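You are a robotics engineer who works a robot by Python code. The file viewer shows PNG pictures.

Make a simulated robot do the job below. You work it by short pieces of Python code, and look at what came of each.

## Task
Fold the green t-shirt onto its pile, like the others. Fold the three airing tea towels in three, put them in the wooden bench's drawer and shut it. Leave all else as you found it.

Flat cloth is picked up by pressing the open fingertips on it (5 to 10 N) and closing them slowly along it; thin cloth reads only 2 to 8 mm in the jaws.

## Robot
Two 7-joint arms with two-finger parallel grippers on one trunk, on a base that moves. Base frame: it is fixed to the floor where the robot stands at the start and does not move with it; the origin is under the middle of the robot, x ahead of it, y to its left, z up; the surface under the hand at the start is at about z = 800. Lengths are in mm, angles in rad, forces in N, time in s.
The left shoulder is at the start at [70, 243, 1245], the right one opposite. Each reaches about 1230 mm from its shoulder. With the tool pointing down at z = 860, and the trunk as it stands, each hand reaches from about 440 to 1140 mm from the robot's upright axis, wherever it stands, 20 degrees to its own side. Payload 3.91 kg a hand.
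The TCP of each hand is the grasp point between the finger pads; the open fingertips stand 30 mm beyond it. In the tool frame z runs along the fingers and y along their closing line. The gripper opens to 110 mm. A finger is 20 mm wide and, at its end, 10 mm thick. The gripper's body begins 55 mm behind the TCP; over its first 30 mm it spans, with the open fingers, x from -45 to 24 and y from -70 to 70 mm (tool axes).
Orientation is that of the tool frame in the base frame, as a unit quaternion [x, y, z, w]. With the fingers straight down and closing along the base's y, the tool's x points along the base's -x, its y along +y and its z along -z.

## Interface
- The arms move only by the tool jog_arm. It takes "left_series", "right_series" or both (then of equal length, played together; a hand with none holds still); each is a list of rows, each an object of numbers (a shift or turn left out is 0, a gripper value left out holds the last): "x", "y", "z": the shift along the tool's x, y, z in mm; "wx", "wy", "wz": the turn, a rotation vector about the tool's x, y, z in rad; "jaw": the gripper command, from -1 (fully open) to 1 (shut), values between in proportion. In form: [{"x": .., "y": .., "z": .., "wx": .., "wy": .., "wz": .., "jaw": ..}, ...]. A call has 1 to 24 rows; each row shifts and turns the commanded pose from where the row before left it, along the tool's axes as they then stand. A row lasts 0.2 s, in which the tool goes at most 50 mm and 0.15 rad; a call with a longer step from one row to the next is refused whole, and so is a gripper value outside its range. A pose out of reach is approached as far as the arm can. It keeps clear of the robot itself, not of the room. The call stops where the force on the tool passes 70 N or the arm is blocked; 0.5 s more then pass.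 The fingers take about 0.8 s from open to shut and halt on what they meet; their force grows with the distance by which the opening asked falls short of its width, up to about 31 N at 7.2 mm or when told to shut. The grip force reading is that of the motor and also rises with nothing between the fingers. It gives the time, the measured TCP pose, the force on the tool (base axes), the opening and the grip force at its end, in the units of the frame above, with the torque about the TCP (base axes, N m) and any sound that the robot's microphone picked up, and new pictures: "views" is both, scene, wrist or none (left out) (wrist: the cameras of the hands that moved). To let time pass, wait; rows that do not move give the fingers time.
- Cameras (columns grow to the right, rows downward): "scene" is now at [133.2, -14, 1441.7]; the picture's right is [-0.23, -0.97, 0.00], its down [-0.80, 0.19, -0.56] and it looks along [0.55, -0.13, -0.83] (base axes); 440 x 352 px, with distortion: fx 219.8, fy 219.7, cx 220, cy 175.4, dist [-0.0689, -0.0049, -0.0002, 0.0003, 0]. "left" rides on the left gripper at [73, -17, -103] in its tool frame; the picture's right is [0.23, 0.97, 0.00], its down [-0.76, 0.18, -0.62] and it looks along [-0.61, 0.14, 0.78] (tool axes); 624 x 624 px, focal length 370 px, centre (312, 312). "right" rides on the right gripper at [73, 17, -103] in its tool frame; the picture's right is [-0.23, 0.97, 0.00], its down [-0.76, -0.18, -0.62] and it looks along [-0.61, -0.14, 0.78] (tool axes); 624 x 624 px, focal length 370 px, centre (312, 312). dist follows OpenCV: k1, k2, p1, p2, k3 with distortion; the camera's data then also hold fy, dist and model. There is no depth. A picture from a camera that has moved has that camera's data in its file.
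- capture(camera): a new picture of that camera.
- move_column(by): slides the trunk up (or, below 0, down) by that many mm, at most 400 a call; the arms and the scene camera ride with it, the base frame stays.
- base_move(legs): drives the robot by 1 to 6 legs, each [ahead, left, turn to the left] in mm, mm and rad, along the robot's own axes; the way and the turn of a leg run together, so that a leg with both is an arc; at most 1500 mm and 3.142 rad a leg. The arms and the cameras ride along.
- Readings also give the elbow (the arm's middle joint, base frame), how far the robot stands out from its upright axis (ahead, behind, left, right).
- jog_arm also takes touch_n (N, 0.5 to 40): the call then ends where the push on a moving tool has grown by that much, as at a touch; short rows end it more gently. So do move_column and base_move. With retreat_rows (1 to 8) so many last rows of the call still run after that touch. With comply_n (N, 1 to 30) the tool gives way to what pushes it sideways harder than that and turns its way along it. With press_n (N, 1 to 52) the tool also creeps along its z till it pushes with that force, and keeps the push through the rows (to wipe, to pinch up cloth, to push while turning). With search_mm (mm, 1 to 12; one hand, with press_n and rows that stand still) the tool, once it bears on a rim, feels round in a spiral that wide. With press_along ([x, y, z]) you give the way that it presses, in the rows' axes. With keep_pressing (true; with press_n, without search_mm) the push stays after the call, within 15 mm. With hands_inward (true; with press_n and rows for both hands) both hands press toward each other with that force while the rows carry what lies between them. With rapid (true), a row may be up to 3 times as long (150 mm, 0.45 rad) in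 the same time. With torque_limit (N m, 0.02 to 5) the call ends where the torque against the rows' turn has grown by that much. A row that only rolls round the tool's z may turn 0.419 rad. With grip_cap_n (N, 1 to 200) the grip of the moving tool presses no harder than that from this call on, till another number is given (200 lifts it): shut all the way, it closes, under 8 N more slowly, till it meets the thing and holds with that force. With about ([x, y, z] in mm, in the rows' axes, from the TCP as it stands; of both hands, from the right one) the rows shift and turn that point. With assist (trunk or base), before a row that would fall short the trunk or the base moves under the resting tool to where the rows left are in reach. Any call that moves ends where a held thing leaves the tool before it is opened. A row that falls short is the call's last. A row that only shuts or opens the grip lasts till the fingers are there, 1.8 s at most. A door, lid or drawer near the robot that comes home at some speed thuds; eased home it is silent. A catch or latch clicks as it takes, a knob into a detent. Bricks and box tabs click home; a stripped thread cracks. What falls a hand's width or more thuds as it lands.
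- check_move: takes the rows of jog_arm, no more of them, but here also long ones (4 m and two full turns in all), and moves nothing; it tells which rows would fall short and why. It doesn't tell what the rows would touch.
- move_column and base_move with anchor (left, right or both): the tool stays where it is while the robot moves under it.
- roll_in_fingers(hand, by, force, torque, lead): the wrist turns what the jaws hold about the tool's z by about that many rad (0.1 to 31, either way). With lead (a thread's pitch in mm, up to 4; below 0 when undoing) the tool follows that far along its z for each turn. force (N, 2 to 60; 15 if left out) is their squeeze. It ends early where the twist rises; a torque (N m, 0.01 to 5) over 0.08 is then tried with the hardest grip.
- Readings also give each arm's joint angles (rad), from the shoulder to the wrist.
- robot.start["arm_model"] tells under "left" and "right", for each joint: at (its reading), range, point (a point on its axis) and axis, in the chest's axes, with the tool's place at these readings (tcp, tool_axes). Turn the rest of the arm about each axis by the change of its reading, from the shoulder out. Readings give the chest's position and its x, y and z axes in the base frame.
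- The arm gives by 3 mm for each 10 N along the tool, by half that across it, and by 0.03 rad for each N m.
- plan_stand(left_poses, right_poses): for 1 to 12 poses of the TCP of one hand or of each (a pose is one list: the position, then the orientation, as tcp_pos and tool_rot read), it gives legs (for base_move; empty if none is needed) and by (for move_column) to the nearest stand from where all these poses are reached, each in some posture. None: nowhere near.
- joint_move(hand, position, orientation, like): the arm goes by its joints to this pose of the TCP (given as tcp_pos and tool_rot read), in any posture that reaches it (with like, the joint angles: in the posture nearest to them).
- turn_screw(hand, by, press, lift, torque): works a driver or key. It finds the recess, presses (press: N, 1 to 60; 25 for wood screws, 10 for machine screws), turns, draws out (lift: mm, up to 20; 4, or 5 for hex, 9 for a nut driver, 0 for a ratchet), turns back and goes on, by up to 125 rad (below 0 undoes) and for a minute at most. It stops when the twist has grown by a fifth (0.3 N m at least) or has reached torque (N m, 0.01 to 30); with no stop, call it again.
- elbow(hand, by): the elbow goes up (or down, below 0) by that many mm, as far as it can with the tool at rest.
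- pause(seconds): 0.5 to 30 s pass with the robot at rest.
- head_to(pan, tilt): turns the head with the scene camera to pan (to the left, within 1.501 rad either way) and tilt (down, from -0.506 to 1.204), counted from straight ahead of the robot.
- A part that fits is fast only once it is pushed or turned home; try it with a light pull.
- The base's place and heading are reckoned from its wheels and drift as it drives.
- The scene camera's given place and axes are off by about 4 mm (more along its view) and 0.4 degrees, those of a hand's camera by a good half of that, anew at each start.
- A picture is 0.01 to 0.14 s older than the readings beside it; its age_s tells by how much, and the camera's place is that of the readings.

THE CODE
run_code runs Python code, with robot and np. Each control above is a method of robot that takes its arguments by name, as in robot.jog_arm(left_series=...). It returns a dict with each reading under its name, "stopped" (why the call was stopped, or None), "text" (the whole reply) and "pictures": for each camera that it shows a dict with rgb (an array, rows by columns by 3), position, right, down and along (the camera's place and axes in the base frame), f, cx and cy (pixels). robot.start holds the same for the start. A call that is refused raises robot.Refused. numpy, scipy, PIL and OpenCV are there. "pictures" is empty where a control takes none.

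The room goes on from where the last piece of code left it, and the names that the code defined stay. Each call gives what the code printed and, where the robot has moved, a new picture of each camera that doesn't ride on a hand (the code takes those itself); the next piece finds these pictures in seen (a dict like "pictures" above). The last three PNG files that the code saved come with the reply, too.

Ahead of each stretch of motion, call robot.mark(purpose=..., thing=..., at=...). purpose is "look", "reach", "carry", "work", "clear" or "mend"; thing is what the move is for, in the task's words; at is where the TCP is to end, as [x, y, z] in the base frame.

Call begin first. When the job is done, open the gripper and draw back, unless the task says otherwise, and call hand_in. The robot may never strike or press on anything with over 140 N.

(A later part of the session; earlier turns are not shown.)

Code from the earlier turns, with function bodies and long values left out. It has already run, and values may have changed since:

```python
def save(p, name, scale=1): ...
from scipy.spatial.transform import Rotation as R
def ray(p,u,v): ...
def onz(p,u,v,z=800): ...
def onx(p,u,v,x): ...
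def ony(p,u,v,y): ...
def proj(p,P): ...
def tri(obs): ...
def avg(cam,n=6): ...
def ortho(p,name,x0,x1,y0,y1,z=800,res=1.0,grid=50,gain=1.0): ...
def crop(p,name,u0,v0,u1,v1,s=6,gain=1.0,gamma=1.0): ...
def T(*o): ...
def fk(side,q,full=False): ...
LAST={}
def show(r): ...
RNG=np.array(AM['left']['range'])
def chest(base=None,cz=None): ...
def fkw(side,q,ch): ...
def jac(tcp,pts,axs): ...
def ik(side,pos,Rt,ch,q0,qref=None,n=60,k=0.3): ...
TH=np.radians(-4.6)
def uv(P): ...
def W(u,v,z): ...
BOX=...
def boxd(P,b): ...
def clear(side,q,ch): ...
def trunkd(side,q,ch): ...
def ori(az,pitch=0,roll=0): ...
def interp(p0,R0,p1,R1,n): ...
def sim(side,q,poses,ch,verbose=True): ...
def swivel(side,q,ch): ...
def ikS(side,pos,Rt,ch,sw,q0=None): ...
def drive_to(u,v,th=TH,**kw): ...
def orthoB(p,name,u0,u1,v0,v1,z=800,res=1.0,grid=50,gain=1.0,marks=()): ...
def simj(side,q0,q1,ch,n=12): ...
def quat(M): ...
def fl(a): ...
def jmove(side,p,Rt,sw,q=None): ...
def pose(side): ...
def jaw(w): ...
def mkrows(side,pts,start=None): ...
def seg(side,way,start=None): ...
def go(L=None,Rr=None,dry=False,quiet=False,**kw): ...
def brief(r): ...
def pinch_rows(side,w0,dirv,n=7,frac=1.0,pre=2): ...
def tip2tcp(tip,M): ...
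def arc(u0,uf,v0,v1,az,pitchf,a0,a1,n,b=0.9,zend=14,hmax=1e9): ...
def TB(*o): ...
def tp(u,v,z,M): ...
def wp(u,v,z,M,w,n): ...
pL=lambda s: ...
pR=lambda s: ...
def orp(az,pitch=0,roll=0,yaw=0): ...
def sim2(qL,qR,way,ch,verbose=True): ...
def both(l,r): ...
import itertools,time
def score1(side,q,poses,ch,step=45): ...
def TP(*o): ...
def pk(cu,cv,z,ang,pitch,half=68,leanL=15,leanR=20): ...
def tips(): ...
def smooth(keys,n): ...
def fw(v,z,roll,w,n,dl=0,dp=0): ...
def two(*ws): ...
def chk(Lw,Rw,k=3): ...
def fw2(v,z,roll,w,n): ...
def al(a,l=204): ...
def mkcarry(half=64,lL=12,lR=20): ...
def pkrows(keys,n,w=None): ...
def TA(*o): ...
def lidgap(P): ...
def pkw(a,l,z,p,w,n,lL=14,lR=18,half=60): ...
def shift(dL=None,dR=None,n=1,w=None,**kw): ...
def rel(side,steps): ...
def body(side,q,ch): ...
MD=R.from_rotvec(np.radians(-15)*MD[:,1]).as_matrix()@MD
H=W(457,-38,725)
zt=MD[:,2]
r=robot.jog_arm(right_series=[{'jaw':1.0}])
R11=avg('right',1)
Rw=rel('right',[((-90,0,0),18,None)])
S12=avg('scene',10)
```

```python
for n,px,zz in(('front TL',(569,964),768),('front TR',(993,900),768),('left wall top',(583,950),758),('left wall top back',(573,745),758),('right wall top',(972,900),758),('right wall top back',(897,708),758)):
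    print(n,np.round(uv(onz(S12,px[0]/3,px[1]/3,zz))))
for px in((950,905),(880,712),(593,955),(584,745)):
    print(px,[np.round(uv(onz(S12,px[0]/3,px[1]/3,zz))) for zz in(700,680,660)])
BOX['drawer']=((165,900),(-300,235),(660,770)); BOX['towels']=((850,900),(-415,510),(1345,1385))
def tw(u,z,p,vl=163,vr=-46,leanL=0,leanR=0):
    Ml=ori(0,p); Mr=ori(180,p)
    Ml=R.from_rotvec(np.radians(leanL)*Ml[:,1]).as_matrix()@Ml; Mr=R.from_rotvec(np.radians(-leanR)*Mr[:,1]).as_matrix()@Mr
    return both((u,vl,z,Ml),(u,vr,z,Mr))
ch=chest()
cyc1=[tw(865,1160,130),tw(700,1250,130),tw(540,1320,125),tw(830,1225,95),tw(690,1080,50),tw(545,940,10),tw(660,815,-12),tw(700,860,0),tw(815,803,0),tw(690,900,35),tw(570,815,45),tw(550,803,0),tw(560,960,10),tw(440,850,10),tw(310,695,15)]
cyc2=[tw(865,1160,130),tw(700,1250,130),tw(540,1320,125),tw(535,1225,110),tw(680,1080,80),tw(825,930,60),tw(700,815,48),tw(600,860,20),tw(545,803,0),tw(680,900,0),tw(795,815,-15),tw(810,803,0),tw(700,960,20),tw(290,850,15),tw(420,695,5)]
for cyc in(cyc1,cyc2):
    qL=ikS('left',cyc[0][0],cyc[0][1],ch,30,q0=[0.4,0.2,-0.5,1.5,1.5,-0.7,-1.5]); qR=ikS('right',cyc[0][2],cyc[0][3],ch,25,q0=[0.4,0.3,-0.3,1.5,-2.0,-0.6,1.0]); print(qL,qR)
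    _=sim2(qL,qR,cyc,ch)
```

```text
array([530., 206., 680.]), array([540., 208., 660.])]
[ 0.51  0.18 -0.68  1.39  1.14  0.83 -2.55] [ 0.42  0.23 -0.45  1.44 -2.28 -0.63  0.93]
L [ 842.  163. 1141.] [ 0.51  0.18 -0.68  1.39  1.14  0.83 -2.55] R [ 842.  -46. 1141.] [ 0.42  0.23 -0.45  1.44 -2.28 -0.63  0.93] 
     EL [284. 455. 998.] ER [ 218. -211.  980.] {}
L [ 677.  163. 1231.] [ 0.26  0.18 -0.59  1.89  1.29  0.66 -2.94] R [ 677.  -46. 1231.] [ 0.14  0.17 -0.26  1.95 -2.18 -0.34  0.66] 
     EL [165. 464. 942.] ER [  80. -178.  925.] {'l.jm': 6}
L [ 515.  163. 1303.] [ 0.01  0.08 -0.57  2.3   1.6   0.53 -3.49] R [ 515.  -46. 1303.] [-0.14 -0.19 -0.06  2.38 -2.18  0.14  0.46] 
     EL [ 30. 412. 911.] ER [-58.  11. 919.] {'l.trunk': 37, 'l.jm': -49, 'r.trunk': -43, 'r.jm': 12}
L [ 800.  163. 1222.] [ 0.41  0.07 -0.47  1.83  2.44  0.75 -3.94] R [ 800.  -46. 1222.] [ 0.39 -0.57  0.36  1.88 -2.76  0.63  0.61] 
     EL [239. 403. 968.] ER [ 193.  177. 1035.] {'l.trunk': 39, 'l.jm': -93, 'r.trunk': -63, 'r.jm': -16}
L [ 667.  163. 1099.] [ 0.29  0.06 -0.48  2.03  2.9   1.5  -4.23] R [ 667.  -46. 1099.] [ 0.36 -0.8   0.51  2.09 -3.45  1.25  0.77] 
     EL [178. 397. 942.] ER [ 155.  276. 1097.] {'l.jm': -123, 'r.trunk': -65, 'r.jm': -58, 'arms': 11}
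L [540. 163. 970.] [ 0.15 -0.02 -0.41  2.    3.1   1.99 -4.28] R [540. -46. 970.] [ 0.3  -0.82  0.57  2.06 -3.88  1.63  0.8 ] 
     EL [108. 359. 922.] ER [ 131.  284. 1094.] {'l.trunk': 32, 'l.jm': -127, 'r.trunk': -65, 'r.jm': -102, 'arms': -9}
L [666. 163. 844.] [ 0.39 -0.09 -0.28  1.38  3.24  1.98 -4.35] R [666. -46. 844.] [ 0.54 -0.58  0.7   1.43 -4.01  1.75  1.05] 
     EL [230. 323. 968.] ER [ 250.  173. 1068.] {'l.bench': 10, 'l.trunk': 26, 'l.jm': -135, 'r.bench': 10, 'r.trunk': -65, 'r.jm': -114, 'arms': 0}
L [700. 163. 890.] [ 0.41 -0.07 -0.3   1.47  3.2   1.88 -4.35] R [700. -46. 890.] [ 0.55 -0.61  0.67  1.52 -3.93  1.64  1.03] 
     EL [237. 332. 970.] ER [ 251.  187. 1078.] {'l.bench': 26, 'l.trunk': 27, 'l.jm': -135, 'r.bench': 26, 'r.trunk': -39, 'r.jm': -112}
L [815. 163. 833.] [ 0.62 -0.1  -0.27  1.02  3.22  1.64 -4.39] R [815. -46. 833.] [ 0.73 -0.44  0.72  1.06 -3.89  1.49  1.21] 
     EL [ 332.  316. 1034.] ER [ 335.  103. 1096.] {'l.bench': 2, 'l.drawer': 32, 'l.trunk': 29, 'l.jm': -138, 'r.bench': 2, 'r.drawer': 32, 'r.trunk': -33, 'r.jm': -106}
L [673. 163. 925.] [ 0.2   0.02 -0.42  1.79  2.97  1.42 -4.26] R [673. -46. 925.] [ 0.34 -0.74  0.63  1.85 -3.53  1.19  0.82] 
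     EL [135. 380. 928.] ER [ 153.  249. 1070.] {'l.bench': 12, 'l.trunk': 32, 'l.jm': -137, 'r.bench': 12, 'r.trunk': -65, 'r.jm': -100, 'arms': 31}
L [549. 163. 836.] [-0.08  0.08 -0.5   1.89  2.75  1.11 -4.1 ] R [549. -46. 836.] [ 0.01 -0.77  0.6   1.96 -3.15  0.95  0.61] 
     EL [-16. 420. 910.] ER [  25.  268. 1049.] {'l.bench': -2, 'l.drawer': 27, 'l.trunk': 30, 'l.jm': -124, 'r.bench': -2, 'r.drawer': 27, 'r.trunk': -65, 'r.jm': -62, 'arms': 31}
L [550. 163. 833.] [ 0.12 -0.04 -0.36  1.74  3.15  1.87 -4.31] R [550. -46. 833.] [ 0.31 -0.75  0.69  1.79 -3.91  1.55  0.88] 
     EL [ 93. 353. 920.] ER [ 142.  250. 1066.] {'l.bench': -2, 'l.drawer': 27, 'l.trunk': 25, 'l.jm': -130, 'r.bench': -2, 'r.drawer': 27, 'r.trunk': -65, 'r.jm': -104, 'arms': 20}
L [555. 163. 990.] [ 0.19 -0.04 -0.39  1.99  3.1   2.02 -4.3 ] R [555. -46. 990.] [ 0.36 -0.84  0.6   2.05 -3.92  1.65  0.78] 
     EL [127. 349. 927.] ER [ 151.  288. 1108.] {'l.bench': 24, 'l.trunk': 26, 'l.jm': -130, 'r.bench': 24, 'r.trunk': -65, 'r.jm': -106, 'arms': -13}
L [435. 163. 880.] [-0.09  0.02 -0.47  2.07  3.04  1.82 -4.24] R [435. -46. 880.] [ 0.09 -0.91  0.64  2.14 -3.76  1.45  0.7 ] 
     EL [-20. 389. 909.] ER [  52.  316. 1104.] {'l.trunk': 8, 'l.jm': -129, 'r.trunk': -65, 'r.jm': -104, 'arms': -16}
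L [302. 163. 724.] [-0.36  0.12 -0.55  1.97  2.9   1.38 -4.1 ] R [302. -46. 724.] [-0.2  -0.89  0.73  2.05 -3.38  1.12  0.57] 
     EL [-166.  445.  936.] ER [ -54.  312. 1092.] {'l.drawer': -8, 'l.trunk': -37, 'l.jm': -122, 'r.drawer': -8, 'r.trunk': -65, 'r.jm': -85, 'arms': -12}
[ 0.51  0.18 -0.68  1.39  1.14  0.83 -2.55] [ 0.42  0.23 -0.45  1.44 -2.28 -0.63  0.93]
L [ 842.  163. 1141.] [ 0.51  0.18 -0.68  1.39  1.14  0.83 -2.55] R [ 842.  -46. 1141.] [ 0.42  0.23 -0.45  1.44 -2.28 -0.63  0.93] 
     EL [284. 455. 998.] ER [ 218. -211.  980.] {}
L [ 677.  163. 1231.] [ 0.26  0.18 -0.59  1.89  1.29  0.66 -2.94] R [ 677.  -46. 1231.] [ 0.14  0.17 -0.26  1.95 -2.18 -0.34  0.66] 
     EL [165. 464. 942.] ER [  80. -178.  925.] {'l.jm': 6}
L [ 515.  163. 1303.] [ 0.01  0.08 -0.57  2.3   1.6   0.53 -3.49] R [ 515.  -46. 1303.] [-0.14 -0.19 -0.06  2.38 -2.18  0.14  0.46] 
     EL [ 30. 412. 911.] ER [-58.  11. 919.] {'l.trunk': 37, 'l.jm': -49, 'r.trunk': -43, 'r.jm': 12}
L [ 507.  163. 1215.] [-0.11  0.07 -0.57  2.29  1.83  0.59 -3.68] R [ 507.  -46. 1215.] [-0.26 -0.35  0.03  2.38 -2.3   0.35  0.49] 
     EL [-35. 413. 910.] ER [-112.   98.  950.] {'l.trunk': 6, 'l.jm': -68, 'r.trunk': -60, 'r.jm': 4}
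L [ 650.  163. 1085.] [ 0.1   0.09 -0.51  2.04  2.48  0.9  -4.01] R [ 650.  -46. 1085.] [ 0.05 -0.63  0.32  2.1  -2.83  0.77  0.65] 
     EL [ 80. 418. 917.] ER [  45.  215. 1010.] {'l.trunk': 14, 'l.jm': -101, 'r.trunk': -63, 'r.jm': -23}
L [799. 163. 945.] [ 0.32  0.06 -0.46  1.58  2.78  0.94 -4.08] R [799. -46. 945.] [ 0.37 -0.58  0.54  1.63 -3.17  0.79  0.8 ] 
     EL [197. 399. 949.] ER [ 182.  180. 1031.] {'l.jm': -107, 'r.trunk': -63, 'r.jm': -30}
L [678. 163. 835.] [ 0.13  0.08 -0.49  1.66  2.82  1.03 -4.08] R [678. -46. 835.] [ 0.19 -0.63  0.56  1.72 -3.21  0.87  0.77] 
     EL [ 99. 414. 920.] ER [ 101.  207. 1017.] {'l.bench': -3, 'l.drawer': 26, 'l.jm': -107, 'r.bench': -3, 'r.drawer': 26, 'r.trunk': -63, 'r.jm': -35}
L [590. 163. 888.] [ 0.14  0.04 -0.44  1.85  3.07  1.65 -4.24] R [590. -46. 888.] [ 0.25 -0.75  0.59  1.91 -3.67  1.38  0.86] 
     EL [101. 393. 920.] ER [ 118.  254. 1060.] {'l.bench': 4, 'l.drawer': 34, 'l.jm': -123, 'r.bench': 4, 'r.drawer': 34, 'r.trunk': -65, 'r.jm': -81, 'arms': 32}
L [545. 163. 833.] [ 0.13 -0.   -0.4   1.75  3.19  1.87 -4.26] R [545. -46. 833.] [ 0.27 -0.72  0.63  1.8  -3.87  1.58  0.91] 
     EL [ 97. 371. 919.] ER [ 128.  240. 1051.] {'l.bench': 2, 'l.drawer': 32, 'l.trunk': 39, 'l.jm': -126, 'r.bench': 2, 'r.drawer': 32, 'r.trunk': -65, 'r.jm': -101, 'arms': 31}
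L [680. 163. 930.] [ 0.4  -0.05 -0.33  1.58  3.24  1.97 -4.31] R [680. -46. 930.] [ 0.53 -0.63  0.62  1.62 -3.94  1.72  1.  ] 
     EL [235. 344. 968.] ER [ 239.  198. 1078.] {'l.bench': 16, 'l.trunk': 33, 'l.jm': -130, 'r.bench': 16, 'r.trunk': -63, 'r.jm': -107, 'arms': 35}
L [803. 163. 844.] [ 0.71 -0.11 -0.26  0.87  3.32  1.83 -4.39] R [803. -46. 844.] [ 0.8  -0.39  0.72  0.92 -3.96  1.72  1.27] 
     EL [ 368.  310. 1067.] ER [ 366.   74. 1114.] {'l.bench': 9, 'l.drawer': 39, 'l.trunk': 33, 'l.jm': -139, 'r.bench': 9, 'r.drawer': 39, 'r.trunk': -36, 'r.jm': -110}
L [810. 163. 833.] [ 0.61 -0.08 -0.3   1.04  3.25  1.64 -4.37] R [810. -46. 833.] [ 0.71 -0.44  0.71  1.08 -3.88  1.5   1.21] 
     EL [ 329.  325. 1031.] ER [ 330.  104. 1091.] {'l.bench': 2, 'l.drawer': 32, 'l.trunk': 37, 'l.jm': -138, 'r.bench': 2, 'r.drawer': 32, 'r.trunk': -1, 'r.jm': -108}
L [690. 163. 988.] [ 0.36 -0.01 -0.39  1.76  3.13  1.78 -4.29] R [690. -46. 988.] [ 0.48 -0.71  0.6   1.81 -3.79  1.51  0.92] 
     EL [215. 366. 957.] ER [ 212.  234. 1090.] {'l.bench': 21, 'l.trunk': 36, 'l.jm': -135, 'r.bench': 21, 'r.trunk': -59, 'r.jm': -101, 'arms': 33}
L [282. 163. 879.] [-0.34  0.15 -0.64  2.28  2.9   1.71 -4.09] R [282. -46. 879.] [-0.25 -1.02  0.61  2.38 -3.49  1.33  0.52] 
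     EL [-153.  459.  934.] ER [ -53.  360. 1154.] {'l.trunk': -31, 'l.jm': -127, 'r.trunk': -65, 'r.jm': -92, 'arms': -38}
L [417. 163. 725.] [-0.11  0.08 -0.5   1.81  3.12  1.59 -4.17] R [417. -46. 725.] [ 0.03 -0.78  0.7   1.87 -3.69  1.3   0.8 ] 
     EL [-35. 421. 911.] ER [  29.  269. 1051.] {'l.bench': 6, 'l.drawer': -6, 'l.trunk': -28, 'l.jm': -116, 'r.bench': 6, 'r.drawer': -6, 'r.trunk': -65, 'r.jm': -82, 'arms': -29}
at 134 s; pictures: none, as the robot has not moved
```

```python
for n,px,zz in(('front TL',(569,964),768),('front TR',(993,900),768),('left wall top',(583,950),758),('right wall top',(972,900),758)):
    print(n,np.round(uv(onz(S12,px[0]/3,px[1]/3,zz))))
for px in((950,905),(593,955)):
    print(px,[np.round(uv(onz(S12,px[0]/3,px[1]/3,zz))) for zz in(700,680,660)])
def score2(side,q,poses,ch,skip=('bench','drawer'),step=40):
    q=np.array(q,float); mn={}; qs=[]
    for j,(p,M) in enumerate(poses):
        t,Rc,_,_=fkw(side,q,ch)
        n=int(max(np.linalg.norm(p-t)/step,np.linalg.norm(R.from_matrix(M@Rc.T).as_rotvec())/0.1,1))+1
        for a,A in interp(t,Rc,p,M,n):
            q,e=ik(side,a,A,ch,q,n=5)
            c=clear(side,q,ch); [c.pop(k) for k in skip]; c['trunk']=trunkd(side,q,ch)+10
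            c['jm']=200*np.minimum(q-RNG[:,0],RNG[:,1]-q).min()+10; c['sing']=200*(abs(q[5])-0.15)
            if e>3e-3: c['ERR']=-200
            for k in c:
                if c[k]<mn.get(k,(1e9,))[0]: mn[k]=(int(c[k]),j)
        qs.append(q.copy())
    return sorted(mn.items(),key=lambda x:x[1][0])[:3],qs
def cycles(vc,lean=0):
    f=lambda u,z,p,v=vc: tw(u,z,p,v+104,v-104,lean,-lean)
    g=lambda u,z,p: f(u,z,p,58)
    c1=[g(865,1160,132),g(720,1240,132),f(570,1310,130),f(830,1225,110),f(690,1080,60),f(560,950,15),f(680,815,-8),f(720,860,0),f(830,803,0),f(700,900,35),f(585,815,45),f(565,803,0),f(560,960,15),g(440,850,15),g(310,695,15)]
    c2=[g(865,1160,132),g(720,1240,132),f(570,1310,130),f(560,1225,125),f(700,1080,90),f(850,930,60),f(725,815,48),f(620,860,20),f(570,803,0),f(700,900,5),f(820,815,-15),f(835,803,0),f(700,960,20),g(290,850,15),g(420,695,5)]
    return c1,c2
for vc in(58,100):
  for ci,cyc in enumerate(cycles(vc)):
    for side,i,sws,q0 in(('left',0,(20,35,50),[0.4,0.2,-0.5,1.5,-2.0,-0.7,0.6]),('right',2,(20,30,40),[0.4,0.3,-0.3,1.5,-2.0,-0.6,1.0])):
        P=[(w[i],w[i+1]) for w in cyc]
        for sw in sws:
            q=ikS(side,*P[0],ch,sw,q0=q0); s_,qs=score2(side,q,P,ch); print(vc,ci,side,sw,s_)
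```

```text
front TL [211. 231. 768.]
front TR [ 212. -297.  768.]
left wall top [226. 214. 758.]
right wall top [ 218. -275.  758.]
(950, 905) [array([ 228., -269.,  700.]), array([ 231., -278.,  680.]), array([ 235., -286.,  660.])]
(593, 955) [array([231., 207., 700.]), array([234., 208., 680.]), array([238., 209., 660.])]
58 0 left 20 [('jm', (-278, 6)), ('trunk', (-55, 4)), ('sing', (-26, 3))]
58 0 left 35 [('trunk', (-5, 14)), ('jm', (21, 12)), ('sing', (89, 3))]
58 0 left 50 [('jm', (32, 12)), ('trunk', (66, 14)), ('towels', (100, 3))]
58 0 right 20 [('jm', (-196, 6)), ('trunk', (-55, 5)), ('sing', (-26, 3))]
58 0 right 30 [('jm', (-223, 6)), ('trunk', (-55, 4)), ('sing', (-22, 3))]
58 0 right 40 [('shelf', (-57, 14)), ('jm', (56, 2)), ('sing', (67, 3))]
58 1 left 20 [('jm', (-308, 10)), ('trunk', (-55, 4)), ('sing', (-27, 4))]
58 1 left 35 [('trunk', (10, 13)), ('jm', (37, 9)), ('sing', (106, 4))]
58 1 left 50 [('jm', (56, 13)), ('trunk', (76, 10)), ('towels', (147, 1))]
58 1 right 20 [('jm', (-200, 10)), ('trunk', (-55, 13)), ('sing', (-24, 4))]
58 1 right 30 [('jm', (-231, 10)), ('trunk', (-55, 7)), ('sing', (-17, 4))]
58 1 right 40 [('shelf', (-58, 14)), ('jm', (37, 13)), ('sing', (72, 4))]
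100 0 left 20 [('jm', (-268, 6)), ('trunk', (-55, 4)), ('sing', (-24, 3))]
100 0 left 35 [('trunk', (20, 14)), ('jm', (24, 12)), ('sing', (89, 3))]
100 0 left 50 [('jm', (43, 12)), ('trunk', (81, 14)), ('towels', (100, 3))]
100 0 right 20 [('jm', (-216, 6)), ('trunk', (-55, 4)), ('sing', (-29, 3))]
100 0 right 30 [('jm', (-239, 6)), ('trunk', (-55, 4)), ('sing', (-28, 3))]
100 0 right 40 [('shelf', (-56, 14)), ('jm', (49, 6)), ('sing', (66, 3))]
100 1 left 20 [('jm', (-290, 10)), ('trunk', (-55, 4)), ('sing', (-14, 4))]
100 1 left 35 [('trunk', (32, 13)), ('jm', (41, 9)), ('sing', (105, 4))]
100 1 left 50 [('jm', (56, 13)), ('trunk', (87, 10)), ('lid', (139, 12))]
100 1 right 20 [('jm', (-219, 10)), ('trunk', (-55, 7)), ('sing', (-27, 4))]
100 1 right 30 [('jm', (-248, 10)), ('trunk', (-55, 5)), ('sing', (-25, 4))]
100 1 right 40 [('shelf', (-58, 14)), ('jm', (37, 13)), ('sing', (72, 4))]
at 134 s; pictures: none, as the robot has not moved
```

```python
t0=time.time()
for bv,hd in itertools.product((220,270,320),(0,-8)):
    b=W(-65,bv,0); ch=chest([b[0],b[1],TH+np.radians(hd)],1450)
    for vc in(70,110):
        cyc=cycles(vc)[0]; out=[]
        for side,i,sws,q0 in(('left',0,(35,45),[0.4,0.2,-0.5,1.5,-2.0,-0.7,0.6]),('right',2,(34,38,42,46),[0.4,0.3,-0.3,1.5,2.3,-0.6,-1.0])):
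            P=[(w[i],w[i+1]) for w in cyc]; best=None
            for sw in sws:
                q=ikS(side,*P[0],ch,sw,q0=q0); s_,qs=score2(side,q,P,ch)
                if best is None or s_[0][1][0]>best[1][0][1][0]: best=(sw,s_[:2])
            out.append(best)
        print(bv,hd,vc,out)
print(time.time()-t0)
```

```text
220 0 70 [(45, [('trunk', (-8, 14)), ('jm', (21, 12))]), (34, [('jm', (-63, 14)), ('trunk', (-55, 13))])]
220 0 110 [(45, [('trunk', (11, 14)), ('jm', (25, 12))]), (34, [('jm', (-77, 13)), ('trunk', (-55, 4))])]
220 -8 70 [(45, [('trunk', (-3, 14)), ('jm', (18, 12))]), (34, [('jm', (-298, 3)), ('trunk', (-55, 4))])]
220 -8 110 [(45, [('trunk', (15, 14)), ('jm', (22, 12))]), (34, [('jm', (-291, 3)), ('trunk', (-55, 4))])]
270 0 70 [(45, [('trunk', (-32, 14)), ('jm', (21, 12))]), (34, [('trunk', (-53, 14)), ('sing', (-23, 3))])]
270 0 110 [(45, [('trunk', (-15, 14)), ('jm', (21, 12))]), (34, [('trunk', (-53, 14)), ('jm', (-36, 14))])]
270 -8 70 [(45, [('trunk', (-34, 14)), ('jm', (17, 12))]), (34, [('jm', (-266, 3)), ('trunk', (-53, 14))])]
270 -8 110 [(45, [('trunk', (-15, 14)), ('jm', (18, 12))]), (34, [('jm', (-260, 3)), ('trunk', (-53, 14))])]
320 0 70 [(45, [('trunk', (-42, 14)), ('jm', (24, 12))]), (34, [('jm', (-241, 3)), ('trunk', (-48, 14))])]
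320 0 110 [(45, [('trunk', (-41, 14)), ('jm', (21, 12))]), (34, [('jm', (-234, 3)), ('trunk', (-50, 10))])]
320 -8 70 [(45, [('trunk', (-41, 14)), ('jm', (19, 12))]), (34, [('jm', (-241, 3)), ('trunk', (-48, 14))])]
320 -8 110 [(45, [('trunk', (-39, 14)), ('jm', (17, 12))]), (34, [('jm', (-235, 3)), ('trunk', (-51, 13))])]
14.542555332183838
at 134 s; pictures: none, as the robot has not moved
```

```python
Q0={'left':([0.4,0.2,-0.5,1.5,-2.0,-0.7,0.6],[0.5,0.3,-0.9,1.6,0.6,-1.6,-0.6]),'right':([0.4,0.3,-0.3,1.5,-2.0,-0.6,1.0],[0.2,0.3,-0.2,1.7,0.3,-1.7,-1.3])}
def best(side,P,ch,sws,up):
    bst=None
    for sw in sws:
        q=ikS(side,*P[0],ch,sw,q0=Q0[side][0 if up else 1]); s_,qs=score2(side,q,P,ch)
        if bst is None or s_[0][1][0]>bst[1][0][1][0]: bst=(sw,s_[:1],int(swivel(side,qs[-1],ch)))
    return bst
for bv,hd in itertools.product((153,200,240),(-2.3,5)):
    b=W(-75,bv,0); ch=chest([b[0],b[1],TH+np.radians(hd)],1450)
    for ci in(0,1):
        cyc=cycles(100)[ci]; print(bv,hd,'option',ci+1)
        for side,i in(('left',0),('right',2)):
            P=[(w[i],w[i+1]) for w in cyc]
            sw=(35,45,55) if side=='left' else (26,32,36,40)
            print('    ',side,best(side,P[:8],ch,sw,True),best(side,P[7:],ch,sw if side=='left' else (18,24,30,36),False))
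```

```text
153 -2.3 option 1
     left (55, [('jm', (52, 5))], 43) (55, [('jm', (69, 5))], 42)
     right (36, [('shelf', (-10, 5))], 31) (18, [('shelf', (22, 7))], 21)
153 -2.3 option 2
     left (35, [('jm', (61, 2))], 24) (45, [('jm', (54, 6))], 40)
     right (36, [('shelf', (12, 7))], 34) (18, [('shelf', (10, 6))], 21)
153 5 option 1
     left (55, [('jm', (53, 5))], 42) (55, [('jm', (72, 5))], 44)
     right (36, [('shelf', (-19, 5))], 32) (18, [('shelf', (26, 7))], 22)
153 5 option 2
     left (35, [('trunk', (73, 0))], 22) (55, [('jm', (62, 6))], 51)
     right (36, [('shelf', (0, 7))], 36) (18, [('shelf', (15, 6))], 22)
200 -2.3 option 1
     left (55, [('jm', (42, 5))], 37) (55, [('jm', (66, 5))], 41)
     right (36, [('shelf', (-28, 5))], 40) (18, [('jm', (30, 5))], 25)
200 -2.3 option 2
     left (35, [('jm', (69, 2))], 17) (55, [('jm', (56, 6))], 49)
     right (36, [('shelf', (-6, 7))], 44) (18, [('jm', (33, 6))], 23)
200 5 option 1
     left (55, [('jm', (44, 5))], 36) (55, [('jm', (70, 5))], 43)
     right (36, [('shelf', (-39, 5))], 41) (18, [('jm', (29, 5))], 27)
200 5 option 2
     left (55, [('jm', (81, 2))], 43) (55, [('jm', (59, 6))], 50)
     right (36, [('shelf', (-17, 7))], 46) (18, [('jm', (27, 6))], 23)
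240 -2.3 option 1
     left (55, [('jm', (35, 5))], 32) (55, [('jm', (64, 5))], 41)
     right (40, [('shelf', (-50, 5))], 49) (24, [('jm', (38, 5))], 37)
240 -2.3 option 2
     left (45, [('jm', (78, 2))], 27) (55, [('jm', (52, 6))], 49)
     right (40, [('shelf', (-18, 7))], 53) (18, [('jm', (34, 3))], 24)
240 5 option 1
     left (55, [('jm', (38, 5))], 31) (55, [('trunk', (67, 1))], 43)
     right (40, [('shelf', (-55, 5))], 50) (24, [('jm', (37, 5))], 39)
240 5 option 2
     left (55, [('trunk', (78, 0))], 38) (55, [('trunk', (54, 3))], 50)
     right (40, [('shelf', (-31, 7))], 55) (18, [('jm', (28, 3))], 25)
at 134 s; pictures: none, as the robot has not moved
```

```python
def cycles(vc,lean=0):
    f=lambda u,z,p,v=vc: tw(u,z,p,v+104,v-104,0,-lean)
    g=lambda u,z,p: f(u,z,p,58)
    c1=[g(865,1160,132),g(720,1240,132),f(570,1310,130),f(830,1225,110),f(690,1080,60),f(560,950,15),f(680,815,-8),f(720,860,0)]
    c2=[g(865,1160,132),g(720,1240,132),f(570,1310,130),f(560,1225,125),f(700,1080,90),f(850,930,60),f(725,815,48),f(620,860,20)]
    return c1,c2
ch=chest()
for lean in(10,15,20):
    for ci in(0,1):
        cyc=cycles(90,lean)[ci]; P=[(w[2],w[3]) for w in cyc]
        for sw in(12,20,28):
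            q=ikS('right',*P[0],ch,sw,q0=Q0['right'][0]); s_,qs=score2('right',q,P,ch)
            print(lean,ci+1,sw,s_,[int(swivel('right',x,ch)) for x in qs])
print(uv(P[0][1][:,2]))
```

```text
10 1 12 [('jm', (-297, 6)), ('trunk', (-55, 4)), ('sing', (-25, 3))] [12, 2, -14, -33, -77, -82, -74, -73]
10 1 20 [('jm', (-312, 6)), ('trunk', (-55, 4)), ('sing', (-20, 3))] [20, 11, -6, -40, -82, -86, -80, -79]
10 1 28 [('jm', (16, 6)), ('sing', (59, 3)), ('trunk', (61, 3))] [28, 21, 9, 7, 16, 11, 11, 11]
10 2 12 [('jm', (-222, 7)), ('trunk', (-55, 4)), ('sing', (-20, 4))] [12, 2, -14, -10, -54, -72, -78, -85]
10 2 20 [('jm', (-225, 7)), ('trunk', (-55, 4)), ('sing', (-5, 4))] [20, 11, -6, -2, -62, -77, -83, -90]
10 2 28 [('jm', (62, 2)), ('trunk', (63, 4)), ('sing', (63, 4))] [28, 21, 9, 10, 9, 16, 16, 14]
15 1 12 [('jm', (-347, 6)), ('trunk', (-55, 4)), ('sing', (-27, 3))] [12, 2, -13, -38, -87, -92, -87, -86]
15 1 20 [('trunk', (-7, 3)), ('jm', (23, 6)), ('sing', (34, 3))] [20, 12, -1, -9, -1, -6, -6, -5]
15 1 28 [('jm', (13, 6)), ('trunk', (54, 6)), ('shelf', (89, 1))] [28, 22, 13, 11, 12, 7, 6, 7]
15 2 12 [('jm', (-248, 7)), ('trunk', (-55, 4)), ('sing', (-24, 4))] [12, 2, -13, -10, -64, -84, -90, -99]
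15 2 20 [('trunk', (-43, 4)), ('sing', (36, 4)), ('jm', (52, 4))] [20, 12, -1, 0, -5, 1, 0, -3]
15 2 28 [('jm', (64, 2)), ('trunk', (70, 5)), ('shelf', (89, 1))] [28, 22, 13, 13, 10, 14, 13, 11]
20 1 12 [('trunk', (-50, 3)), ('jm', (-2, 3)), ('sing', (3, 3))] [12, 3, -10, -29, -17, -23, -22, -21]
20 1 20 [('trunk', (-24, 5)), ('jm', (28, 6)), ('sing', (82, 3))] [20, 13, 3, 0, -4, -9, -9, -8]
20 1 28 [('jm', (13, 6)), ('trunk', (47, 6)), ('shelf', (90, 1))] [28, 23, 16, 14, 10, 4, 4, 4]
20 2 12 [('trunk', (-53, 4)), ('jm', (-17, 4)), ('sing', (-16, 4))] [12, 3, -10, -8, -22, -15, -18, -22]
20 2 20 [('trunk', (4, 7)), ('jm', (67, 2)), ('sing', (88, 4))] [20, 13, 3, 3, -4, 0, -2, -6]
20 2 28 [('trunk', (65, 5)), ('jm', (67, 2)), ('shelf', (90, 1))] [28, 23, 16, 16, 11, 13, 11, 8]
[ 0.7  -0.34  0.63]
at 134 s; pictures: none, as the robot has not moved
```

```python
LEAN=-13
def T2(u,z,p,vl,vr,lL=0,lR=LEAN): return tw(u,z,p,vl,vr,lL,lR)
robot.mark(purpose='clear',thing="bench's drawer handle",at=fl(W(215,-50,900)))
p,M=pose('right')
Rw=seg('right',[(p,M,30,2),(p-26*zt+W(0,0,4),M,30,2),(p+W(-15,-8,85),M,40,2),(W(200,-55,890),M,50,2)])
go(None,Rw,dry=True)
pre=T2(815,1085,132,163,-46); ch=chest()
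qLp=ikS('left',pre[0],pre[1],ch,45,q0=Q0['left'][0]); qRp=ikS('right',pre[2],pre[3],ch,29,q0=Q0['right'][0]); print(qLp,qRp)
qe=sim('right',LAST['right_joint angles'],[(Rw[-1][0],Rw[-1][1])],ch)
simj('right',qe,qRp,ch,9); simj('left',LAST['left_joint angles'],qLp,ch,9)
```

```text
r [158. -41. 736.] q [-0.88  0.31 -0.22  2.11  0.08 -0.37 -1.4 ] E [-406. -235. 1091.] jm 0.28 {'drawer': -6, 'rear': 18, 'trunk': 37} 
r [158. -41. 736.] q [-0.88  0.31 -0.22  2.11  0.08 -0.37 -1.4 ] E [-406. -235. 1091.] jm 0.28 {'drawer': -6, 'rear': 18, 'trunk': 37} 
r [149. -44. 747.] q [-0.9   0.32 -0.21  2.13  0.08 -0.37 -1.4 ] E [-415. -239. 1102.] jm 0.25 {'shelf': 68, 'drawer': -6, 'rear': 17, 'trunk': 36} 
r [141. -48. 758.] q [-0.93  0.32 -0.2   2.16  0.08 -0.37 -1.39] E [-424. -242. 1113.] jm 0.22 {'shelf': 65, 'drawer': -6, 'rear': 17, 'trunk': 37} 
r [142. -48. 789.] q [-0.96  0.33 -0.19  2.23  0.08 -0.41 -1.39] E [-431. -246. 1124.] jm 0.19 {'shelf': 63, 'drawer': -6, 'rear': 17, 'trunk': 38} 
r [143. -49. 821.] q [-0.98  0.34 -0.18  2.3   0.08 -0.46 -1.39] E [-438. -249. 1135.] jm 0.17 {'shelf': 61, 'drawer': 15, 'rear': 17, 'trunk': 39} 
r [172. -52. 856.] q [-0.95  0.35 -0.17  2.37  0.1  -0.56 -1.37] E [-425. -256. 1121.] jm 0.15 {'shelf': 51, 'drawer': 26, 'rear': 20, 'trunk': 42} 
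r [200. -55. 890.] q [-0.9   0.36 -0.16  2.43  0.12 -0.66 -1.36] E [-407. -264. 1104.] jm 0.08 {'shelf': 43, 'drawer': 59, 'rear': 30, 'trunk': 55} 
  max step 44.720400696565136 0.0 8
every row is in reach
[ 0.55  0.3  -0.95  1.36 -1.88 -1.1   0.61] [ 0.38  0.24 -0.59  1.39 -2.05 -0.98  0.77]
r [200. -55. 890.] q [-0.9   0.36 -0.16  2.43  0.12 -0.66 -1.36] E [-406. -264. 1104.] jm 0.08 {'shelf': 43, 'drawer': -6, 'rear': 20, 'trunk': 39} 
[200. -55. 890.] E [-406. -264. 1104.] {'shelf': 43, 'drawer': 82, 'rear': 37, 'trunk': 67}
[266. -74. 844.] E [-349. -257. 1047.] {'shelf': 50, 'drawer': 35, 'rear': 54, 'trunk': 84}
[341. -92. 817.] E [-283. -250.  999.] {'shelf': 57, 'drawer': 8, 'rear': 82}
[ 423. -105.  812.] E [-209. -243.  963.] {'shelf': 63, 'bench': 33, 'drawer': 4}
[ 507. -112.  829.] E [-130. -237.  938.] {'shelf': 70, 'bench': -5, 'drawer': 10}
[ 589. -110.  866.] E [ -48. -230.  926.] {'shelf': 76, 'bench': 1, 'drawer': 31}
[667. -97. 922.] E [  35. -224.  928.] {'shelf': 82, 'bench': 37, 'drawer': 67}
[735. -73. 990.] E [ 117. -218.  942.] {'shelf': 89, 'bench': 64, 'trunk': 89}
[ 793.  -39. 1065.] E [ 196. -212.  970.] {'trunk': 86}
[ 568.  500. 1007.] E [ 33. 521. 926.] {'lid': 38, 'table2': 87, 'lid2': 58, 'trunk': 89}
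[ 614.  478. 1009.] E [ 69. 519. 930.] {'lid': 32, 'lid2': 60, 'trunk': 88}
[ 656.  451. 1018.] E [104. 517. 935.] {'lid': 59, 'trunk': 88}
[ 694.  416. 1031.] E [137. 515. 943.] {'trunk': 88}
[ 726.  374. 1047.] E [170. 513. 953.] {'trunk': 88}
[ 752.  325. 1062.] E [202. 512. 966.] {'trunk': 88}
[ 772.  272. 1072.] E [233. 510. 980.] {'trunk': 88}
[ 785.  216. 1074.] E [263. 510. 996.] {'trunk': 89}
[ 793.  163. 1065.] E [ 291.  509. 1013.] {}
at 134 s; pictures: scene
```

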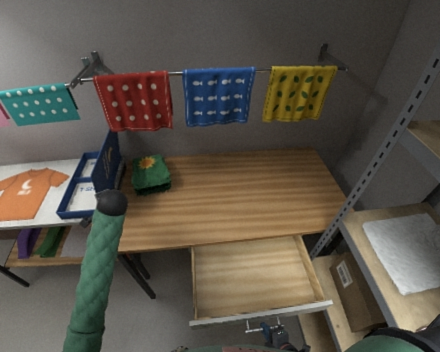

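```python
mid=T2(560,985,62,163,-50)
Rw=seg('right',[(p,M,30,2),(p-26*zt+W(0,0,4),M,30,2),(p+W(-10,-8,80),M,40,2),(W(215,-55,880),M,50,2),(mid[2],mid[3],50,9)])
go(None,Rw,dry=True)
qe=sim('right',LAST['right_joint angles'],[(x[0],x[1]) for x in Rw],ch,verbose=False); print(swivel('right',qe,ch))
simj('right',qe,qRp,ch,7)
sim('right',qe,[(pre[2],pre[3])],ch)
```

```text
r [149. -44. 747.] q [-0.9   0.32 -0.21  2.13  0.08 -0.37 -1.4 ] E [-415. -239. 1102.] jm 0.25 {'shelf': 68, 'drawer': -6, 'rear': 17, 'trunk': 36} 
r [148. -49. 816.] q [-0.97  0.34 -0.18  2.29  0.08 -0.46 -1.39] E [-434. -249. 1129.] jm 0.18 {'shelf': 60, 'drawer': -6, 'rear': 17, 'trunk': 37} 
r [250. -54. 893.] q [-0.79  0.29 -0.16  2.41  0.08 -0.74 -1.37] E [-374. -231. 1058.] jm 0.11 {'shelf': 61, 'drawer': 17, 'rear': 18, 'trunk': 44} 
r [357. -50. 933.] q [-0.58  0.13 -0.17  2.38 -0.11 -0.88 -1.37] E [-290. -144.  979.] jm 0.11 {'rear': -1, 'trunk': 55} 
r [463. -46. 972.] q [-0.36 -0.02 -0.17  2.3  -0.32 -0.95 -1.38] E [-181.  -68.  932.] jm 0.14 {'rear': 33, 'trunk': 16} 
r [534. -43. 999.] q [-0.22 -0.11 -0.17  2.21 -0.48 -0.95 -1.36] E [-106.  -25.  918.] jm 0.23 {'trunk': -14} 
  max step 46.28660003279485 0.06275714873472422 17
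every row is in reach
-10.596844714265298
[534. -43. 999.] E [-105.  -28.  918.] {'trunk': -11}
[584. -46. 989.] E [-54. -59. 910.] {'trunk': 9}
[633. -49. 993.] E [ -1. -89. 909.] {'trunk': 39}
[ 678.  -51. 1007.] E [  51. -120.  914.] {'trunk': 57}
[ 720.  -49. 1028.] E [ 102. -151.  926.] {'trunk': 67}
[ 759.  -45. 1049.] E [ 150. -181.  945.] {'trunk': 76}
[ 793.  -39. 1065.] E [ 196. -212.  970.] {'trunk': 86}
r [ 793.  -39. 1065.] q [ 0.34 -0.51  0.47  1.39 -0.65  0.77 -1.31] E [ 174.  150. 1009.] jm -0.13 {'trunk': -63}
at 134 s; pictures: scene
```

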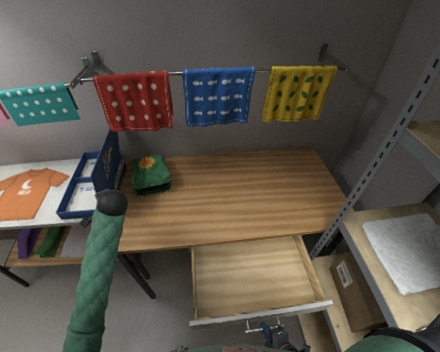

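```python
Rw=seg('right',[(p,M,30,2),(p-26*zt+W(0,0,4),M,30,2),(p+W(-10,-8,80),M,40,2),(W(215,-55,880),M,50,2),(W(490,-50,1030),M,50,8)])
qe=sim('right',LAST['right_joint angles'],[(x[0],x[1]) for x in Rw[3::4]],ch); print(swivel('right',qe,ch))
simj('right',qe,qRp,ch,7)
```

```text
r [141. -48. 758.] q [-0.93  0.32 -0.2   2.16  0.08 -0.37 -1.39] E [-424. -242. 1113.] jm 0.22 {'shelf': 65, 'drawer': -6, 'rear': 17, 'trunk': 37} 
r [215. -55. 880.] q [-0.86  0.36 -0.16  2.4   0.13 -0.67 -1.36] E [-392. -264. 1089.] jm 0.11 {'shelf': 42, 'drawer': -6, 'rear': 19, 'trunk': 40} 
r [352. -52. 955.] q [-0.5   0.36 -0.18  2.43  0.22 -1.03 -1.32] E [-247. -267.  987.] jm 0.08 {'shelf': 39, 'rear': 48} 
r [ 490.  -50. 1030.] q [-0.13  0.33 -0.2   2.35  0.31 -1.3  -1.29] E [ -63. -259.  935.] jm 0.08 {'shelf': 39} 
20.992793457119596
[ 490.  -50. 1030.] E [ -63. -259.  935.] {'shelf': 48}
[564. -96. 997.] E [ -20. -251.  931.] {'shelf': 56}
[ 626. -131.  989.] E [  24. -243.  932.] {'shelf': 63}
[ 677. -146. 1002.] E [  68. -235.  935.] {'shelf': 71}
[ 722. -136. 1027.] E [ 112. -227.  943.] {'shelf': 79}
[ 760.  -98. 1053.] E [ 154. -219.  955.] {'shelf': 87, 'trunk': 89}
[ 793.  -39. 1065.] E [ 196. -212.  970.] {'trunk': 86}
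at 134 s; pictures: none, as the robot has not moved
```

```python
go(None,Rw)
robot.mark(purpose='reach',thing='blue tea towel, hem',at=fl(pre[2]))
jmove('right',pre[2],pre[3],None,q=qRp)
robot.mark(purpose='reach',thing='blue tea towel, hem',at=fl(pre[0]))
jmove('left',pre[0],pre[1],None,q=qLp)
S13=avg('scene',8);L13=avg('left',2); R13=avg('right',2); save(L13,'l7.png',1.3); save(R13,'r7.png',1.3); save(S13,'s10.png',3)
```

```text
t 139.3 stopped None
  left [ 565.   499.8 1011.1] F [ 0.2 -0.1  0.1] open 40.0 gf 0.2 E [ 33. 522. 926.] q [-0.01  0.25 -0.09  2.16 -0.36 -1.64 -0.98]
  right [ 491.5  -52.9 1027.3] F [-1.2 -1.2  1.8] open 49.9 gf 0.1 E [ -63. -261.  938.] q [-0.14  0.34 -0.2   2.34  0.32 -1.28 -1.29]
   {"right joints allow a turn about the tool's z of": [1.047, -3.665], 'stops so far': 1}
Traceback (most recent call last):
  File "code88", line 4, in <module>
    jmove('right',pre[2],pre[3],None,q=qRp)
    ~~~~~^^^^^^^^^^^^^^^^^^^^^^^^^^^^^^^^^^
  File "code16", line 6, in jmove
    r=robot.joint_move(hand=side,position=fl(p),orientation=quat(Rt),like=fl(q)); show(r); return r
Refused: it found no way there; nothing moved
at 139 s; pictures: scene
```

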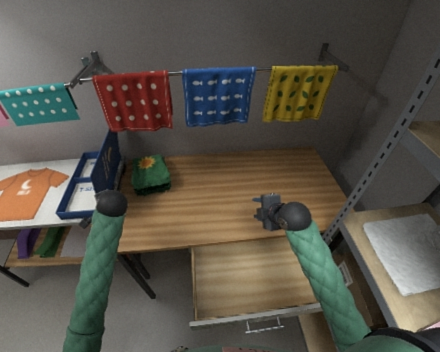

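```python
pre=T2(790,1125,132,163,-46); ch=chest()
qLp=ikS('left',pre[0],pre[1],ch,45,q0=Q0['left'][0]); qRp=ikS('right',pre[2],pre[3],ch,28,q0=Q0['right'][0]); print(qLp,qRp)
simj('right',LAST['right_joint angles'],qRp,ch,7)
robot.mark(purpose='reach',thing='blue tea towel, hem',at=fl(pre[2]))
try:
    jmove('right',pre[2],pre[3],None,q=qRp)
except robot.Refused as e: print('refused',e)
```

```text
[ 0.53  0.34 -0.95  1.5  -1.82 -1.07  0.51] [ 0.34  0.26 -0.56  1.53 -2.   -0.92  0.68]
[ 491.  -53. 1023.] E [ -67. -262.  937.] {'shelf': 44}
[ 560.  -97. 1001.] E [ -26. -255.  933.] {'shelf': 51}
[ 618. -130. 1003.] E [  15. -249.  933.] {'shelf': 58}
[ 666. -144. 1023.] E [  56. -242.  936.] {'shelf': 65}
[ 706. -134. 1055.] E [  97. -235.  942.] {'shelf': 71}
[ 740.  -97. 1086.] E [ 137. -228.  951.] {'shelf': 78}
[ 768.  -39. 1105.] E [ 176. -222.  964.] {'shelf': 85, 'trunk': 89}
refused it found no way there; nothing moved
at 139 s; pictures: scene
```

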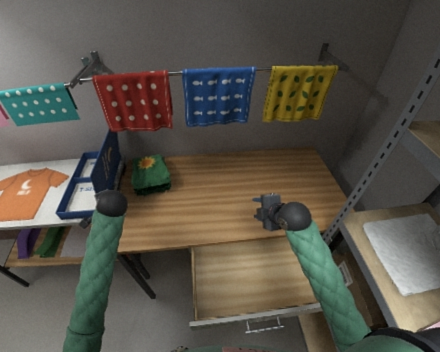

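```python
def Rr_(u,v,z,p,lean):
    x=T2(u,z,p,163,v,0,lean); return (x[2],x[3])
for name,P in dict(
  a=[Rr_(680,-46,1060,60,15),Rr_(740,-46,1080,65,-13),Rr_(790,-46,1125,132,-13)],
  b=[Rr_(680,-46,1060,45,-13),Rr_(740,-46,1080,90,-40),Rr_(790,-46,1125,132,-13)],
  c=[Rr_(700,0,1000,10,15),Rr_(740,0,1000,10,-13),Rr_(760,0,1060,90,-13),Rr_(790,-46,1125,132,-13)],
  d=[Rr_(700,-46,1060,90,35),Rr_(790,-46,1125,132,25),Rr_(790,-46,1125,132,-13)],
  ).items():
    s_,qs=score2('right',LAST['right_joint angles'],P,ch); print(name,s_,[int(swivel('right',x,ch)) for x in qs],qs[-1])
rows=mkrows('right',[(x[0],x[1],None) for x in [Rr_(790,-46,1125,132,-13)]])
print(robot.check_move(right_series=rows)['text'])
```

```text
a [('trunk', (-53, 2)), ('jm', (-42, 2)), ('sing', (-1, 2))] [20, 5, -55] [ 0.36 -0.65  0.61  1.53 -0.93  0.79 -1.11]
b [('shelf', (35, 2)), ('jm', (52, 0)), ('trunk', (69, 1))] [15, 13, 39] [ 0.42  0.37 -0.73  1.53 -1.83 -1.05  0.62]
c [('jm', (13, 1)), ('shelf', (37, 3)), ('trunk', (88, 0))] [16, 27, 30, 38] [ 0.42  0.36 -0.73  1.53 -1.84 -1.05  0.62]
d [('shelf', (-56, 1)), ('sing', (-27, 1)), ('jm', (52, 0))] [51, 54, 16] [ 0.28  0.15 -0.41  1.53  0.95  0.8  -2.37]
every row is in reach
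at 139 s; pictures: scene
```

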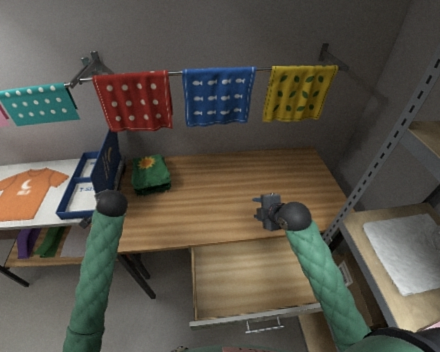

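```python
for ln in(-20,-25,-30):
    P=[Rr_(680,-46,1060,45,-13),Rr_(740,-46,1085,90,ln),Rr_(790,-46,1125,132,-13)]
    s_,qs=score2('right',LAST['right_joint angles'],P,ch); print(ln,s_,[int(swivel('right',x,ch)) for x in qs],qs[-1])
for name,P in dict(a=[(pre[0],pre[1])],b=[T2(690,1060,60,300,0)[:2],(pre[0],pre[1])],c=[T2(690,1060,60,300,0,-15)[:2],T2(740,1090,95,230,0,-25)[:2],(pre[0],pre[1])],d=[T2(690,1060,60,300,0,15)[:2],T2(740,1090,95,230,0,25)[:2],(pre[0],pre[1])]).items():
    s_,qs=score2('left',LAST['left_joint angles'],P,ch); print(name,s_,[int(swivel('left',x,ch)) for x in qs],qs[-1], uv(P[0][1][:,2]))
```

```text
-20 [('jm', (52, 0)), ('shelf', (64, 0)), ('trunk', (77, 2))] [15, 12, 27] [ 0.34  0.26 -0.55  1.53 -2.01 -0.92  0.68]
-25 [('jm', (52, 0)), ('shelf', (64, 0)), ('trunk', (77, 1))] [15, 12, 31] [ 0.36  0.29 -0.61  1.53 -1.95 -0.96  0.66]
-30 [('jm', (52, 0)), ('shelf', (56, 2)), ('trunk', (75, 1))] [15, 12, 34] [ 0.38  0.32 -0.66  1.53 -1.9  -0.99  0.64]
a [('lid', (44, 0)), ('lid2', (72, 0)), ('trunk', (78, 0))] [29] [ 0.4   0.22 -0.71  1.5  -2.06 -0.89  0.59] [ 0.74 -0.    0.67]
b [('trunk', (-53, 1)), ('jm', (-43, 1)), ('sing', (-4, 1))] [18, -52] [ 0.28 -0.67  0.43  1.5  -0.96  0.82 -1.23] [ 0.87 -0.   -0.5 ]
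c [('trunk', (-31, 2)), ('sing', (-29, 2)), ('jm', (28, 2))] [22, 23, -20] [ 0.19 -0.31 -0.04  1.5  -0.17  0.61 -1.74] [ 0.84 -0.26 -0.48]
d [('lid', (56, 0)), ('trunk', (60, 1)), ('jm', (81, 0))] [15, 10, 36] [ 0.46  0.28 -0.82  1.5  -1.94 -0.98  0.55] [ 0.84  0.26 -0.48]
at 139 s; pictures: none, as the robot has not moved
```

```python
PL=[T2(690,1060,55,300,0,18)[:2],T2(740,1090,95,230,0,34)[:2],(pre[0],pre[1])]
PR=[Rr_(680,-46,1060,45,-13),Rr_(740,-46,1085,90,-24),Rr_(790,-46,1125,132,-13)]
s_,qs=score2('left',LAST['left_joint angles'],PL,ch); print(s_,[int(swivel('left',x,ch)) for x in qs])
Lw=seg('left',[(*PL[0],56,8),(*PL[1],56,7),(*PL[2],56,8)]); Rw=seg('right',[(*PR[0],56,8),(*PR[1],56,7),(*PR[2],56,8)])
for s,P in(('left',Lw),('right',Rw)):
    rows=mkrows(s,P); print(max(np.linalg.norm([r_['x'],r_['y'],r_['z']]) for r_ in rows),max(np.linalg.norm([r_['wx'],r_['wy'],r_['wz']]) for r_ in rows))
print(robot.check_move(left_series=mkrows('left',Lw),right_series=mkrows('right',Rw))['text'])
robot.mark(purpose='reach',thing='blue tea towel, hem',at=fl(pre[0]))
go(Lw,Rw); print(tips(),[swivel(s,LAST[s+'_joint angles'],chest()) for s in('left','right')])
S13=avg('scene',8);L13=avg('left',2); R13=avg('right',2); save(L13,'l7.png',1.3); save(R13,'r7.png',1.3); save(S13,'s10.png',3)
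```

```text
[('lid', (52, 0)), ('trunk', (57, 1)), ('lid2', (80, 0))] [14, 12, 41]
30.182205782437038 0.10874028260122277
22.07692271575989 0.1153338890348871
left hand would fall short: row 15 (row 15: the arm would meet the other arm; short by 13.0 mm and 0.105 rad; another posture of the arm reaches the last pose; with assist the robot looks for a place from which the rows are in reach)
right hand would fall short: row 15 (row 15: the arm would meet the other arm; short by 3.0 mm and 0.052 rad; another posture of the arm reaches the last pose; with assist the robot looks for a place from which the rows are in reach)
t 143.5 stopped None
  left [ 707.7  225.6 1085.9] F [ 1.6  0.3 -0.2] open 56.0 gf 0.0 E [157. 407. 933.] q [ 0.24  0.07 -0.56  1.81 -1.21 -1.24 -0.42]
  right [ 707.6  -33.4 1086. ] F [-3.5 -3.2  2. ] open 55.7 gf 0.1 E [ 100. -155.  927.] q [ 0.17  0.14 -0.42  1.9  -0.97 -0.95 -0.58]
   {'left hand out of reach, approached as far as the arm can': 'row 15 (row 15: the arm would meet the other arm; short by 13.0 mm and 0.105 rad)', 'right hand out of reach, approached as far as the arm can': 'row 15 (row 15: the arm would meet the other arm; short by 3.0 mm and 0.052 rad)', "left joints allow a turn about the tool's z of": [3.491, -1.745], "right joints allow a turn about the tool's z of": [0.698, -3.84], 'stops so far': 1}
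[array([ 733.2,  241.4, 1085.5]), array([ 735.1,  -45.2, 1084.6])] [np.float64(12.518980233088598), np.float64(13.028008455260192)]
at 144 s; pictures: scene, l7.png, r7.png, s10.png
```

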